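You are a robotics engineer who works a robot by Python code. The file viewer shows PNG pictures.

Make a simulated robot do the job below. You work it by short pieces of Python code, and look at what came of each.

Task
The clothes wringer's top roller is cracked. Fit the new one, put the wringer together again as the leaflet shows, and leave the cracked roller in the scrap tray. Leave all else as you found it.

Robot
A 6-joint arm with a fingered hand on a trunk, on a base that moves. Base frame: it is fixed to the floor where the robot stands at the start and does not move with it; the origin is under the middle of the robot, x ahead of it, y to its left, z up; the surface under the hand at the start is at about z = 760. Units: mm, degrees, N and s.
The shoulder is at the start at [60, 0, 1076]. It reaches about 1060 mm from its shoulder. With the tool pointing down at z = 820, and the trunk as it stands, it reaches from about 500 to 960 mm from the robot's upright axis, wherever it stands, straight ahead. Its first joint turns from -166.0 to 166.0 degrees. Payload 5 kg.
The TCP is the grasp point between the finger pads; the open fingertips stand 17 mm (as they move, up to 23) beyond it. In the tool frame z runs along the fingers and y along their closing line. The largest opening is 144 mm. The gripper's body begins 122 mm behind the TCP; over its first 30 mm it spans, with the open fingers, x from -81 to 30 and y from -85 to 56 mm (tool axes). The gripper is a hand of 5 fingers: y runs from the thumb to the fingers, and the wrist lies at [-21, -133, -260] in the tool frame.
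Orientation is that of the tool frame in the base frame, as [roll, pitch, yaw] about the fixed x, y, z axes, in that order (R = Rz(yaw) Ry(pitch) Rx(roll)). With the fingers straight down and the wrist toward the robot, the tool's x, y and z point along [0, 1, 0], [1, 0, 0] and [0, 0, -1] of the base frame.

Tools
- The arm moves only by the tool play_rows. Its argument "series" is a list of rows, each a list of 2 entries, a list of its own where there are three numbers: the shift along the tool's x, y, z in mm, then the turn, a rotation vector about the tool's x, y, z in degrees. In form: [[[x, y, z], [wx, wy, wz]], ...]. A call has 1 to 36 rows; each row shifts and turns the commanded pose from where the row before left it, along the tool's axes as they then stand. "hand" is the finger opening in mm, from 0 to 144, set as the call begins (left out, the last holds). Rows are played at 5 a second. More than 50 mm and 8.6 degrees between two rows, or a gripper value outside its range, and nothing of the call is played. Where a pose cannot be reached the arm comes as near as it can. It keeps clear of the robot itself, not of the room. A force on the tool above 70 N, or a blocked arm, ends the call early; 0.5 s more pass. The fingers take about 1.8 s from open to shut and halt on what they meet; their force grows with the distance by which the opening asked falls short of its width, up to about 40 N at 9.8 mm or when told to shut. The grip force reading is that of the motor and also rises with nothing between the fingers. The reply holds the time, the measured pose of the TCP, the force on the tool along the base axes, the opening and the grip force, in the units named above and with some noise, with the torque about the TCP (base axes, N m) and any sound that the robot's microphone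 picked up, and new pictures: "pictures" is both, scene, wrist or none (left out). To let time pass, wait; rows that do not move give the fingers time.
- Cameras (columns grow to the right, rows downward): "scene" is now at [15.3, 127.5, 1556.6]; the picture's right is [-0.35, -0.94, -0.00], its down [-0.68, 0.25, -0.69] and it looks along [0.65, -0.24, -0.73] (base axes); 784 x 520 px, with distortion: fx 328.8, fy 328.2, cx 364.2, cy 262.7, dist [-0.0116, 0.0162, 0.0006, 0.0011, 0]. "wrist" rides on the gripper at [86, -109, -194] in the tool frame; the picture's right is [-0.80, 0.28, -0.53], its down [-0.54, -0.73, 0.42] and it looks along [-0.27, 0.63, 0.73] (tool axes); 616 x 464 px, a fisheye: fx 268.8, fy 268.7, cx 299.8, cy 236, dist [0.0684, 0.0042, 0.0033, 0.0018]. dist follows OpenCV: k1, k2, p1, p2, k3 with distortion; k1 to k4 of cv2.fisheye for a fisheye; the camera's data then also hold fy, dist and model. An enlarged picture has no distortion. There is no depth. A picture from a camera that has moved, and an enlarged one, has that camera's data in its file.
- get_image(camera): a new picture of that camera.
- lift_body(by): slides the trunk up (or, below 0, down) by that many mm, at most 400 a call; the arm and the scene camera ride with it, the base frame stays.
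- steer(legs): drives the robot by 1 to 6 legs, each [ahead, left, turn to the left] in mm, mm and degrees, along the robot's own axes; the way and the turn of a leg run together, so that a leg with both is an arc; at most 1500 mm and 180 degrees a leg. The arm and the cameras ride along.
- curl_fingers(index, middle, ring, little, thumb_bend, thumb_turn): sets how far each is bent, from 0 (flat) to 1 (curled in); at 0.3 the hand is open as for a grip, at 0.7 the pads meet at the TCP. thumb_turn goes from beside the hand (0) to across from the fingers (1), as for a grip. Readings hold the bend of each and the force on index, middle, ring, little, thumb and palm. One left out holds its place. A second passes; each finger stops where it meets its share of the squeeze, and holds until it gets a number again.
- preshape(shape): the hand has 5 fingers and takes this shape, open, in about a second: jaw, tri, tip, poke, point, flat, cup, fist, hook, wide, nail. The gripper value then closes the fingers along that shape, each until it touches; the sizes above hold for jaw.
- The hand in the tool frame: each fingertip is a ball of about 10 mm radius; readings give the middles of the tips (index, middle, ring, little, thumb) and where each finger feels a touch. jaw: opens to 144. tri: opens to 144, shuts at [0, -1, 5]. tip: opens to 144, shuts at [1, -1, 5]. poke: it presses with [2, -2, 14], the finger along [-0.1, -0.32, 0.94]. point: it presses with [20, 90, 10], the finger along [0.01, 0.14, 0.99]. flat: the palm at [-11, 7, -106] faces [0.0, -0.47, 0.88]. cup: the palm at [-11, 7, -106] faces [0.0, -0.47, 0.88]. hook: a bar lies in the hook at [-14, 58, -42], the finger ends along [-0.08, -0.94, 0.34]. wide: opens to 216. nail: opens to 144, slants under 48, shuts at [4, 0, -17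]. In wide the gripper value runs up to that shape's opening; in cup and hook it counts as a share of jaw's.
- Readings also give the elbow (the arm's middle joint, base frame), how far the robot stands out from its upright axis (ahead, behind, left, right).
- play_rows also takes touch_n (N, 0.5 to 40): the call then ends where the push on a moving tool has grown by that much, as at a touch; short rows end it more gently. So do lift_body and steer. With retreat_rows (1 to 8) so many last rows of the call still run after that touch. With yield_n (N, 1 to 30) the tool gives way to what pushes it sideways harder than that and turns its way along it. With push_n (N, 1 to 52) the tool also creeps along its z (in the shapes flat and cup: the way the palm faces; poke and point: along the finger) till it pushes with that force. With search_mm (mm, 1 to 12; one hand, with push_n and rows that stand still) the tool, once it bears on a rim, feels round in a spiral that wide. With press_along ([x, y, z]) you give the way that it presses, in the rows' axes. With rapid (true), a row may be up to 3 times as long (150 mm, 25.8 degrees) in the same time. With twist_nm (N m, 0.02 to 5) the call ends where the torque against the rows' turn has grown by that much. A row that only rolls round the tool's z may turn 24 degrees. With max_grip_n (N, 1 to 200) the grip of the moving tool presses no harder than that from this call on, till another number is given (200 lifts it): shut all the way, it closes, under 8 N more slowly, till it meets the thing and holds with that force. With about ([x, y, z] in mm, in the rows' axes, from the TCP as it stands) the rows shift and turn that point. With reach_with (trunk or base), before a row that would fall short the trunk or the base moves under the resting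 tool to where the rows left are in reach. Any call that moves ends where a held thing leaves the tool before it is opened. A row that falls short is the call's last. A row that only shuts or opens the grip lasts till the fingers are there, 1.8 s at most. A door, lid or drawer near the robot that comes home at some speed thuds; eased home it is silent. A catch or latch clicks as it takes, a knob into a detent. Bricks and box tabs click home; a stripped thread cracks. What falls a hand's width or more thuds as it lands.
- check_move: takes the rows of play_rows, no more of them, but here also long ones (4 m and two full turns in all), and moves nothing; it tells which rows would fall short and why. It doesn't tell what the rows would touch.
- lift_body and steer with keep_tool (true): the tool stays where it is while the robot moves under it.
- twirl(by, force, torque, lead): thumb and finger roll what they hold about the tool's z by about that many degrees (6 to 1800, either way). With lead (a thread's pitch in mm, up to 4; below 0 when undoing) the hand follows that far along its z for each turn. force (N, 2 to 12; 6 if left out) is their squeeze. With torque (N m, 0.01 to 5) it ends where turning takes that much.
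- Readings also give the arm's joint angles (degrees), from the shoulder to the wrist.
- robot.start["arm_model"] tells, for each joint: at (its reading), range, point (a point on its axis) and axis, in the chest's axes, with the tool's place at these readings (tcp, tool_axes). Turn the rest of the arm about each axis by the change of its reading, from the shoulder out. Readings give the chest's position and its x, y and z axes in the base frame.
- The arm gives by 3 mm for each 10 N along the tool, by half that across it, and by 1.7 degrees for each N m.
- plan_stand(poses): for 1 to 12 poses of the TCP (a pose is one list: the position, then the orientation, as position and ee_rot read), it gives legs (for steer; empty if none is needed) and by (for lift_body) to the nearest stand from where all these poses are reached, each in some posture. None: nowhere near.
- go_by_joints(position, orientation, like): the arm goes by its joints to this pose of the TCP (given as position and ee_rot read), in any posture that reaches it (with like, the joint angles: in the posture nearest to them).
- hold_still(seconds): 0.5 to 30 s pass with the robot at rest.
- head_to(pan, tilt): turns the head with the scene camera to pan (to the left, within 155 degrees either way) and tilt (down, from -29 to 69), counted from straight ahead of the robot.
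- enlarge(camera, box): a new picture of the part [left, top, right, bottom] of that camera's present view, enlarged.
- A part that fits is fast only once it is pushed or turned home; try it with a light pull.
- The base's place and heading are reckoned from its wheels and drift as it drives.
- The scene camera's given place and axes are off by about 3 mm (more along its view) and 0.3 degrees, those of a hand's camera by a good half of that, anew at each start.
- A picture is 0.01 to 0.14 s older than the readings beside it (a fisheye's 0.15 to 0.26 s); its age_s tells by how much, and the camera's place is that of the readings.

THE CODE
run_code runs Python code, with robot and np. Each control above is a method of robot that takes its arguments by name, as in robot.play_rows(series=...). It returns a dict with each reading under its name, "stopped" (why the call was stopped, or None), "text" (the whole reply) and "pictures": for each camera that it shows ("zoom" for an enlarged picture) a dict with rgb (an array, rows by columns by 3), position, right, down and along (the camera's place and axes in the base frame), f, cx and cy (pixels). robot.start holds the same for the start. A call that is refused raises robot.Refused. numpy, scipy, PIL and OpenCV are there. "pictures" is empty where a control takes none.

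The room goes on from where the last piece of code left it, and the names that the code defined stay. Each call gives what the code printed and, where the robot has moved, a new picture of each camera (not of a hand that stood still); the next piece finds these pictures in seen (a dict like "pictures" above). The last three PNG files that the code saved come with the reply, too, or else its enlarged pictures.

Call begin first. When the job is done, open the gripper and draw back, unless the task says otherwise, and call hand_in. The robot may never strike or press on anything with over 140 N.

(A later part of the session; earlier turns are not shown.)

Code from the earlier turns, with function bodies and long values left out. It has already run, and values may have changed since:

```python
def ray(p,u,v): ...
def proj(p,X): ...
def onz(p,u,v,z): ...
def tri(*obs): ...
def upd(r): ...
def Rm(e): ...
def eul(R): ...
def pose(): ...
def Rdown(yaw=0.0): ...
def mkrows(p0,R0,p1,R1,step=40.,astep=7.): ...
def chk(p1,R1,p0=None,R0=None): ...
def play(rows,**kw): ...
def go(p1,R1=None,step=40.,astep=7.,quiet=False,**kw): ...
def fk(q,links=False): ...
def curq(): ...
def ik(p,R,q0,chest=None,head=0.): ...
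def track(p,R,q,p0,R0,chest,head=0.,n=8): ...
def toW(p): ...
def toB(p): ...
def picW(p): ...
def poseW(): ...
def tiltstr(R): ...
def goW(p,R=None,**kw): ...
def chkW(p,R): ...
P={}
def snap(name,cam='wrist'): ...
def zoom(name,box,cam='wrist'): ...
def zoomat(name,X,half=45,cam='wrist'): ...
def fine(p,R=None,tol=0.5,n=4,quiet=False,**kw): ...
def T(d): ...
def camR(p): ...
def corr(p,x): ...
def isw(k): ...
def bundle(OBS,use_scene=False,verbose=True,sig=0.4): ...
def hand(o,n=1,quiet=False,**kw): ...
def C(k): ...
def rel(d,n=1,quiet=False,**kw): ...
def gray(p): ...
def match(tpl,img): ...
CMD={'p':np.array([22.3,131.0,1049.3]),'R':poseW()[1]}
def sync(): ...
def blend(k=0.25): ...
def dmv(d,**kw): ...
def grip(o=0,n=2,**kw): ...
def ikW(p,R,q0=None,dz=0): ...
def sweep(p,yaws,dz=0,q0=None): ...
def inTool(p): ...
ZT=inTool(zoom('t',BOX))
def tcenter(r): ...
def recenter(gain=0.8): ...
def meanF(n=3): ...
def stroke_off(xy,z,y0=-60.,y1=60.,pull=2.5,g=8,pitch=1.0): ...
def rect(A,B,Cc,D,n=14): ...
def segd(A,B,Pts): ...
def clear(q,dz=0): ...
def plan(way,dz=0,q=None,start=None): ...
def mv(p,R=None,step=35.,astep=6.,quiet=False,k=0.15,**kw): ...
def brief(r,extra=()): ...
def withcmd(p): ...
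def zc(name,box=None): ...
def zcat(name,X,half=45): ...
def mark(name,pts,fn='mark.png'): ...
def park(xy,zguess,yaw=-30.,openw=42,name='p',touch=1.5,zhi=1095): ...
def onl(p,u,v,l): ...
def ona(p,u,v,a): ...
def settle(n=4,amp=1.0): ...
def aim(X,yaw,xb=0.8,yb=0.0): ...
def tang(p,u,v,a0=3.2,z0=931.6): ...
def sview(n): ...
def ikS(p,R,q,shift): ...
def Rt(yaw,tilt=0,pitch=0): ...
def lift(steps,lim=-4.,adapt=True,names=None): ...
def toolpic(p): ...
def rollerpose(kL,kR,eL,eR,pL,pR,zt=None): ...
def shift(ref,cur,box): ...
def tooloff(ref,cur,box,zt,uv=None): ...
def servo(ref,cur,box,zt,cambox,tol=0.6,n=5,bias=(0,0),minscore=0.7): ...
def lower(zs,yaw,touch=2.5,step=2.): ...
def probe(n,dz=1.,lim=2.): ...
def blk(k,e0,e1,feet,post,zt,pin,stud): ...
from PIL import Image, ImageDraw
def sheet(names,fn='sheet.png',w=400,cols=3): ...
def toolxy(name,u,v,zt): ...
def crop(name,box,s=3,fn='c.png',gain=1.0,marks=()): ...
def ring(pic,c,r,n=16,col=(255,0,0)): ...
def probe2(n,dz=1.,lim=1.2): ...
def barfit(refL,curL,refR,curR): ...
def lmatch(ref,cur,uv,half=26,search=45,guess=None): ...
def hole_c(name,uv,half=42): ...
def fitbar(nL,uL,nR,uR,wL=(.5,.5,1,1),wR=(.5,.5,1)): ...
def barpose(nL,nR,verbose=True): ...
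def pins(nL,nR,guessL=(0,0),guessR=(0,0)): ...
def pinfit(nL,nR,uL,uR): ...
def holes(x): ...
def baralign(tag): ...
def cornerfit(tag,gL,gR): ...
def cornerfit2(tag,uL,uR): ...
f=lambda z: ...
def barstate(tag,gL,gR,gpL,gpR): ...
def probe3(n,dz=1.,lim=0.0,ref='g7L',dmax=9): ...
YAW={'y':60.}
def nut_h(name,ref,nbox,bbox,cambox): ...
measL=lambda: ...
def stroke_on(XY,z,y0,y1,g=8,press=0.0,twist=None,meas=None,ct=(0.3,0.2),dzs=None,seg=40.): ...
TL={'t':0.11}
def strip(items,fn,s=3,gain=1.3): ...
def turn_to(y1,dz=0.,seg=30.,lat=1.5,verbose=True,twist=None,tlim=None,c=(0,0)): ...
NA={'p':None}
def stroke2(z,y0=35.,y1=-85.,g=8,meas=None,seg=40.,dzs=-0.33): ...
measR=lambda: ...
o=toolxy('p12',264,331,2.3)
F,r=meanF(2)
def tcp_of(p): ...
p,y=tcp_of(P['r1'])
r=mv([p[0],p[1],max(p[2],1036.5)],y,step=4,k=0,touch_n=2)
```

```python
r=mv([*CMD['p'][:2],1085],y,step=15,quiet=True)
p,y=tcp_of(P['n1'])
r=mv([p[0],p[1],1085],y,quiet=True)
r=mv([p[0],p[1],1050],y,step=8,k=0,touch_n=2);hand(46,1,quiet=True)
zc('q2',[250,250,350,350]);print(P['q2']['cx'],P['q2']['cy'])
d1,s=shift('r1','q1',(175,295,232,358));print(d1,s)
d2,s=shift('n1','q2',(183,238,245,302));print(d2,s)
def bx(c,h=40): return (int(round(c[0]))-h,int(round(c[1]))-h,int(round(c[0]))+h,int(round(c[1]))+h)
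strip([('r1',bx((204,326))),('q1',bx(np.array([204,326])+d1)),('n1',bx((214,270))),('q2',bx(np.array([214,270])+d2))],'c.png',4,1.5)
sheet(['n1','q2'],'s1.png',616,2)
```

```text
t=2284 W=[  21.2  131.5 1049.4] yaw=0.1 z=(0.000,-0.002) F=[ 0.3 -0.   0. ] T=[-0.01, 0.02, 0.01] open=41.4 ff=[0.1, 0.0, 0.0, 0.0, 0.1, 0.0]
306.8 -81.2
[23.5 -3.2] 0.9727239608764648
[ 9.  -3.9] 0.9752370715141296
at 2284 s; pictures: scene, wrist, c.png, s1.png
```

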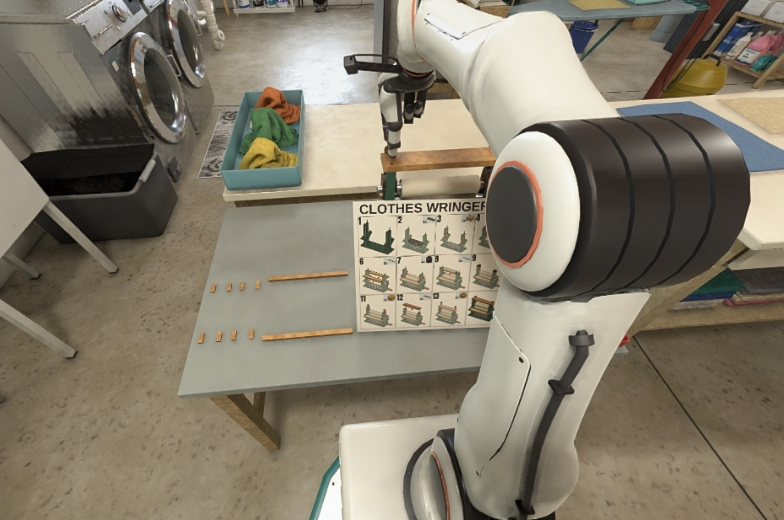

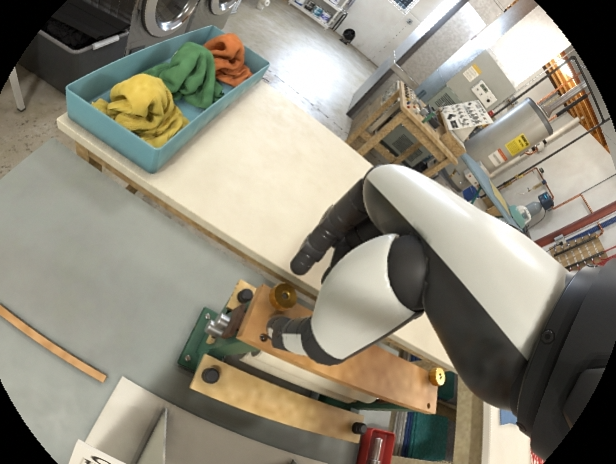

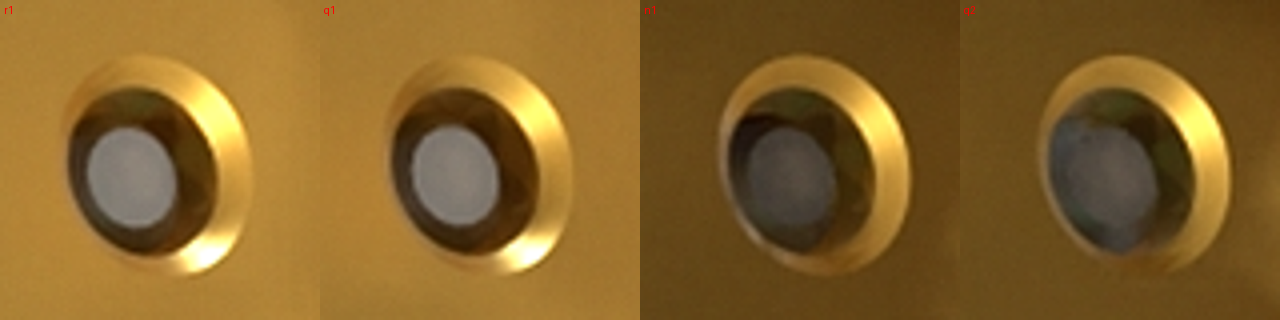

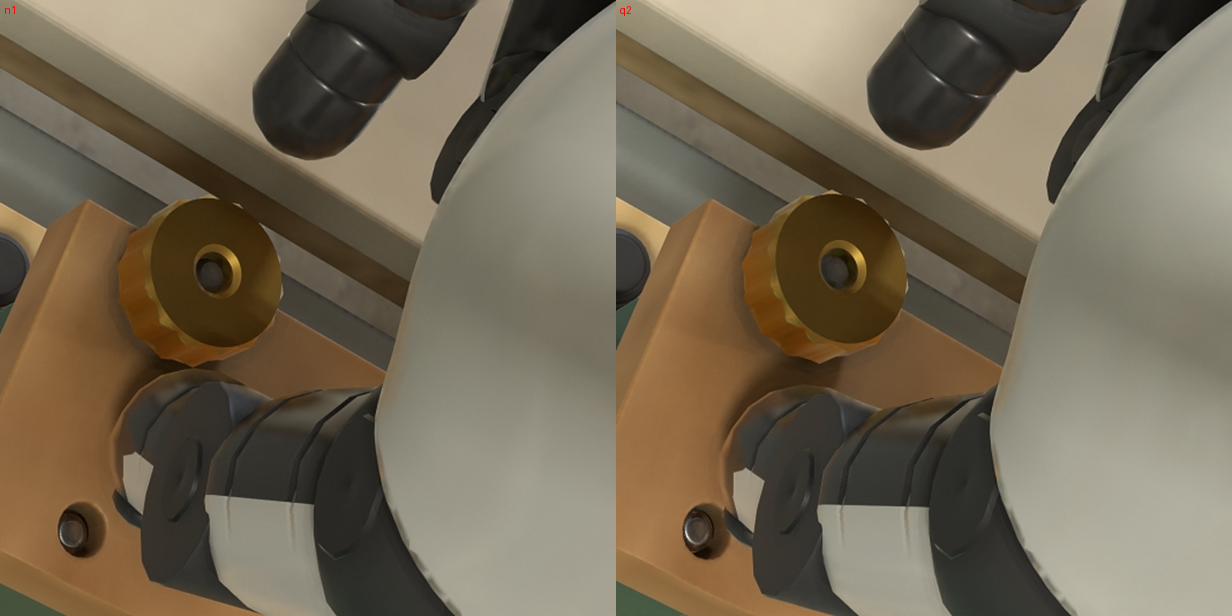

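```python
r=mv([*CMD['p'][:2],1100],y,step=15,quiet=True)
r=mv([0,-100,1130],20,quiet=True)
r=mv([-10,-200,1150],20)
zoom('z1',[365,125,535,225],'scene');zoom('z2',[350,195,565,335],'scene')
sheet(['z1'],'s1.png',784,1);sheet(['z2'],'s2.png',1100,1)
```

```text
t=2289 W=[ -10.7 -199.4 1148.3] yaw=20.0 z=(-0.005,-0.002) F=[ 0.3 -0.2 -0.9] T=[0.01, 0.02, -0.02] open=41.7 ff=[0.0, 0.0, 0.0, 0.0, 0.1, 0.0]
at 2289 s; pictures: scene, wrist, s1.png, s2.png
```

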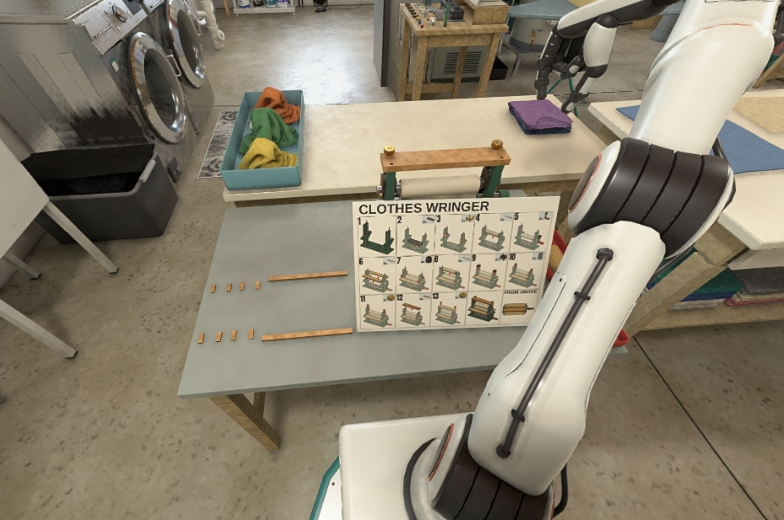

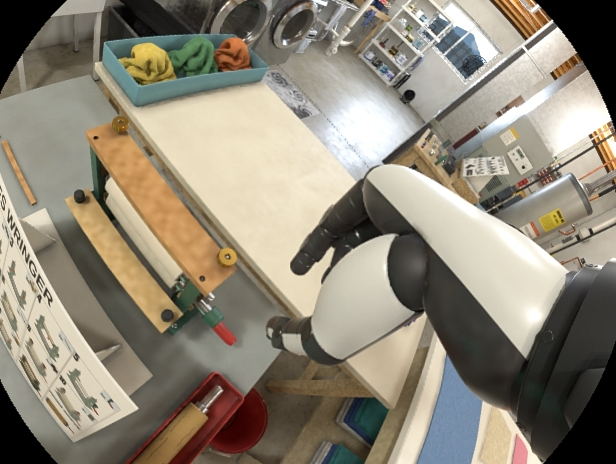

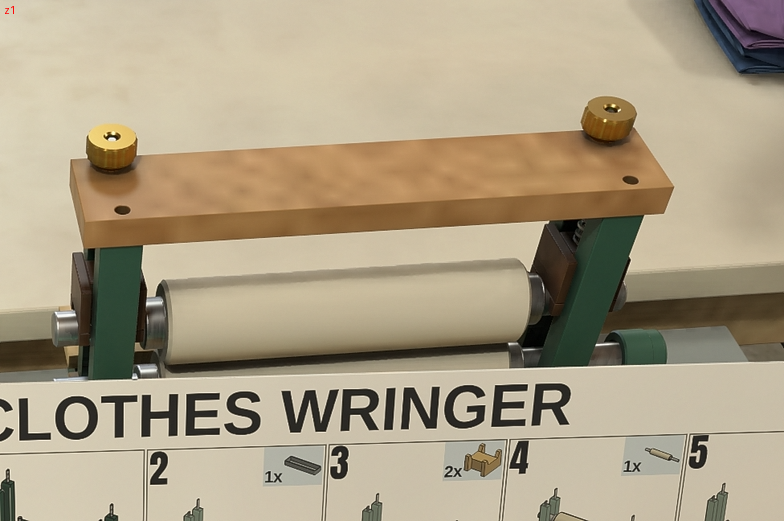

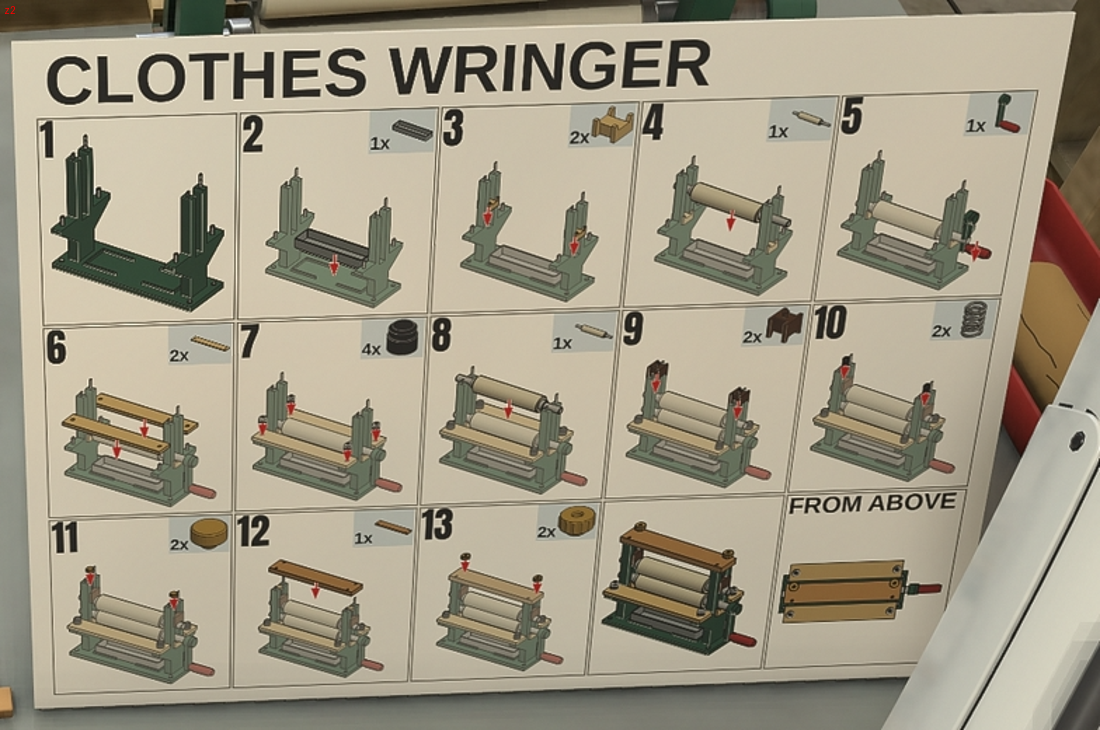

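```python
zoom('z3',[120,345,260,464])
r=mv([0,100,1150],-10,quiet=True)
r=mv([10,260,1120],-60,quiet=True)
plan([((10,260,1075),-75)])
r=mv([10,260,1075],-75,quiet=True)
zcat('z4',(4,131,980),45)
r=mv([0,330,1130],-30,quiet=True)
r=mv([-90,330,1150],-20)
r=upd(robot.preshape(shape='jaw'));hand(120,2,max_grip_n=200)
zoom('z5',[535,215,645,360],'scene')
sheet(['z3','z4'],'s1.png',616,2);sheet(['z5'],'s2.png',784,1)
Image.fromarray(np.asarray(robot.start['pictures']['scene']['rgb']).astype('uint8')).save('start.png')
```

```text
[  10.  260. 1075.] yaw=-75.0 [-25.7  37.5  43.6 -84.8 130.5  46. ] err 0.0 minJ6 125 {'leaf': (149, 'palm'), 'wr': (109, 'palm'), 'bin': (309, 'thumb')}
t=2300 W=[ -90.2  331.4 1148.2] yaw=-20.0 z=(-0.002,-0.005) F=[ 0.2 -0.5  0.2] T=[-0.0, 0.01, -0.02] open=41.7 ff=[0.0, 0.0, 0.1, 0.0, 0.1, 0.0]
t=2302 W=[ -89.6  331.5 1148.7] yaw=-20.0 z=(-0.001,-0.007) F=[ 1.2  0.5 -0.5] T=[-0.0, 0.01, -0.03] open=120.1 ff=[0.1, 0.0, 0.0, 0.0, 0.0, 0.0] | mean force: [0.14, -0.17, 0.18] | fingertips: [[9.3, 70.6, 5.4], [-15.7, 70.8, 5.2], [-38.5, 70.7, -0.4], [-61.5, 70.9, -22.5], [0.1, -71.0, 3.5]]
at 2302 s; pictures: scene, wrist, s1.png, s2.png, start.png
```

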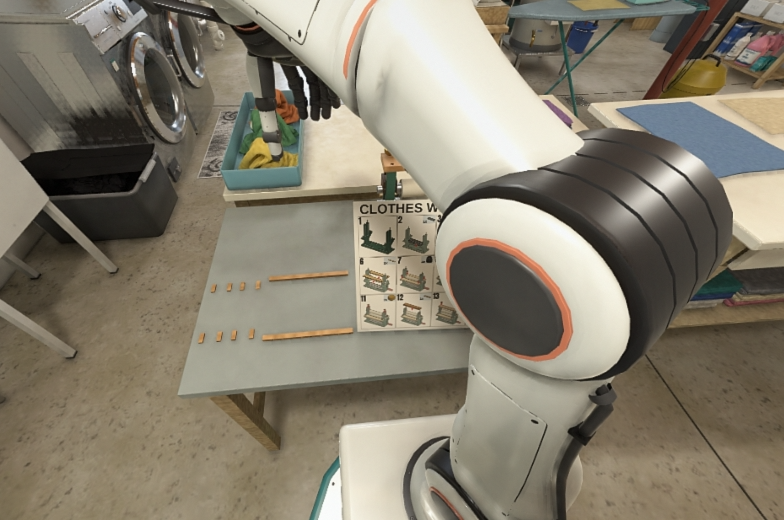

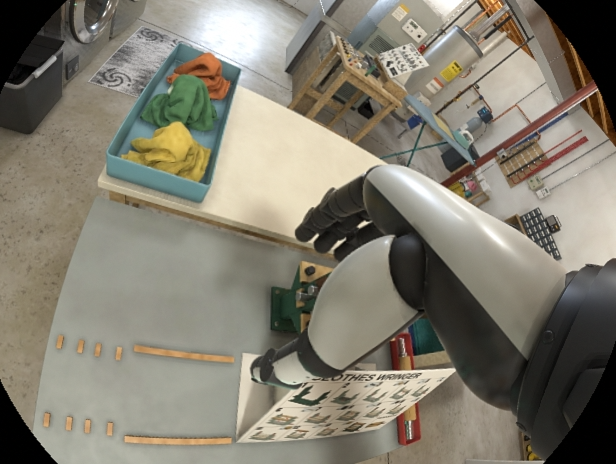

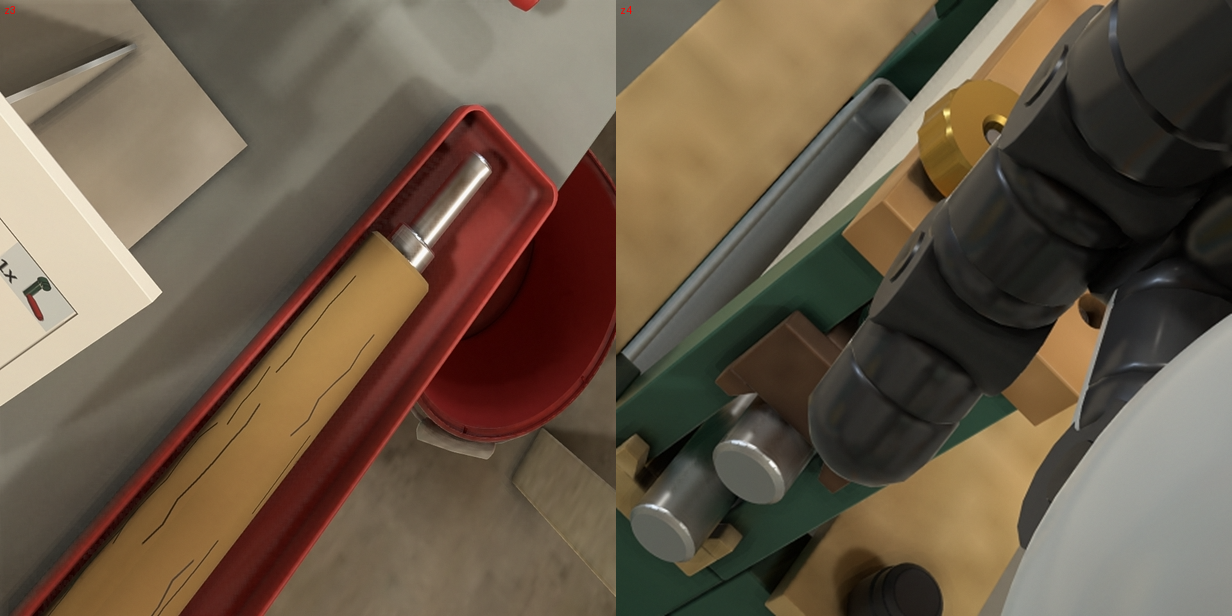

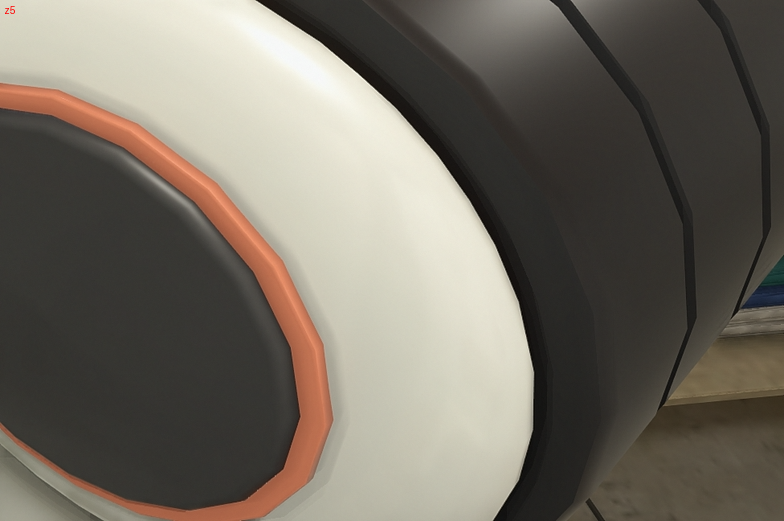

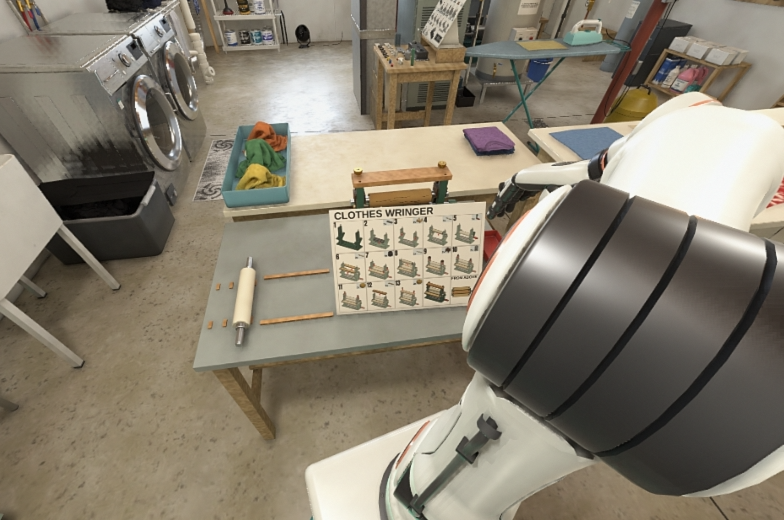

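Request:
hand_in()

```text
Handed in.
```

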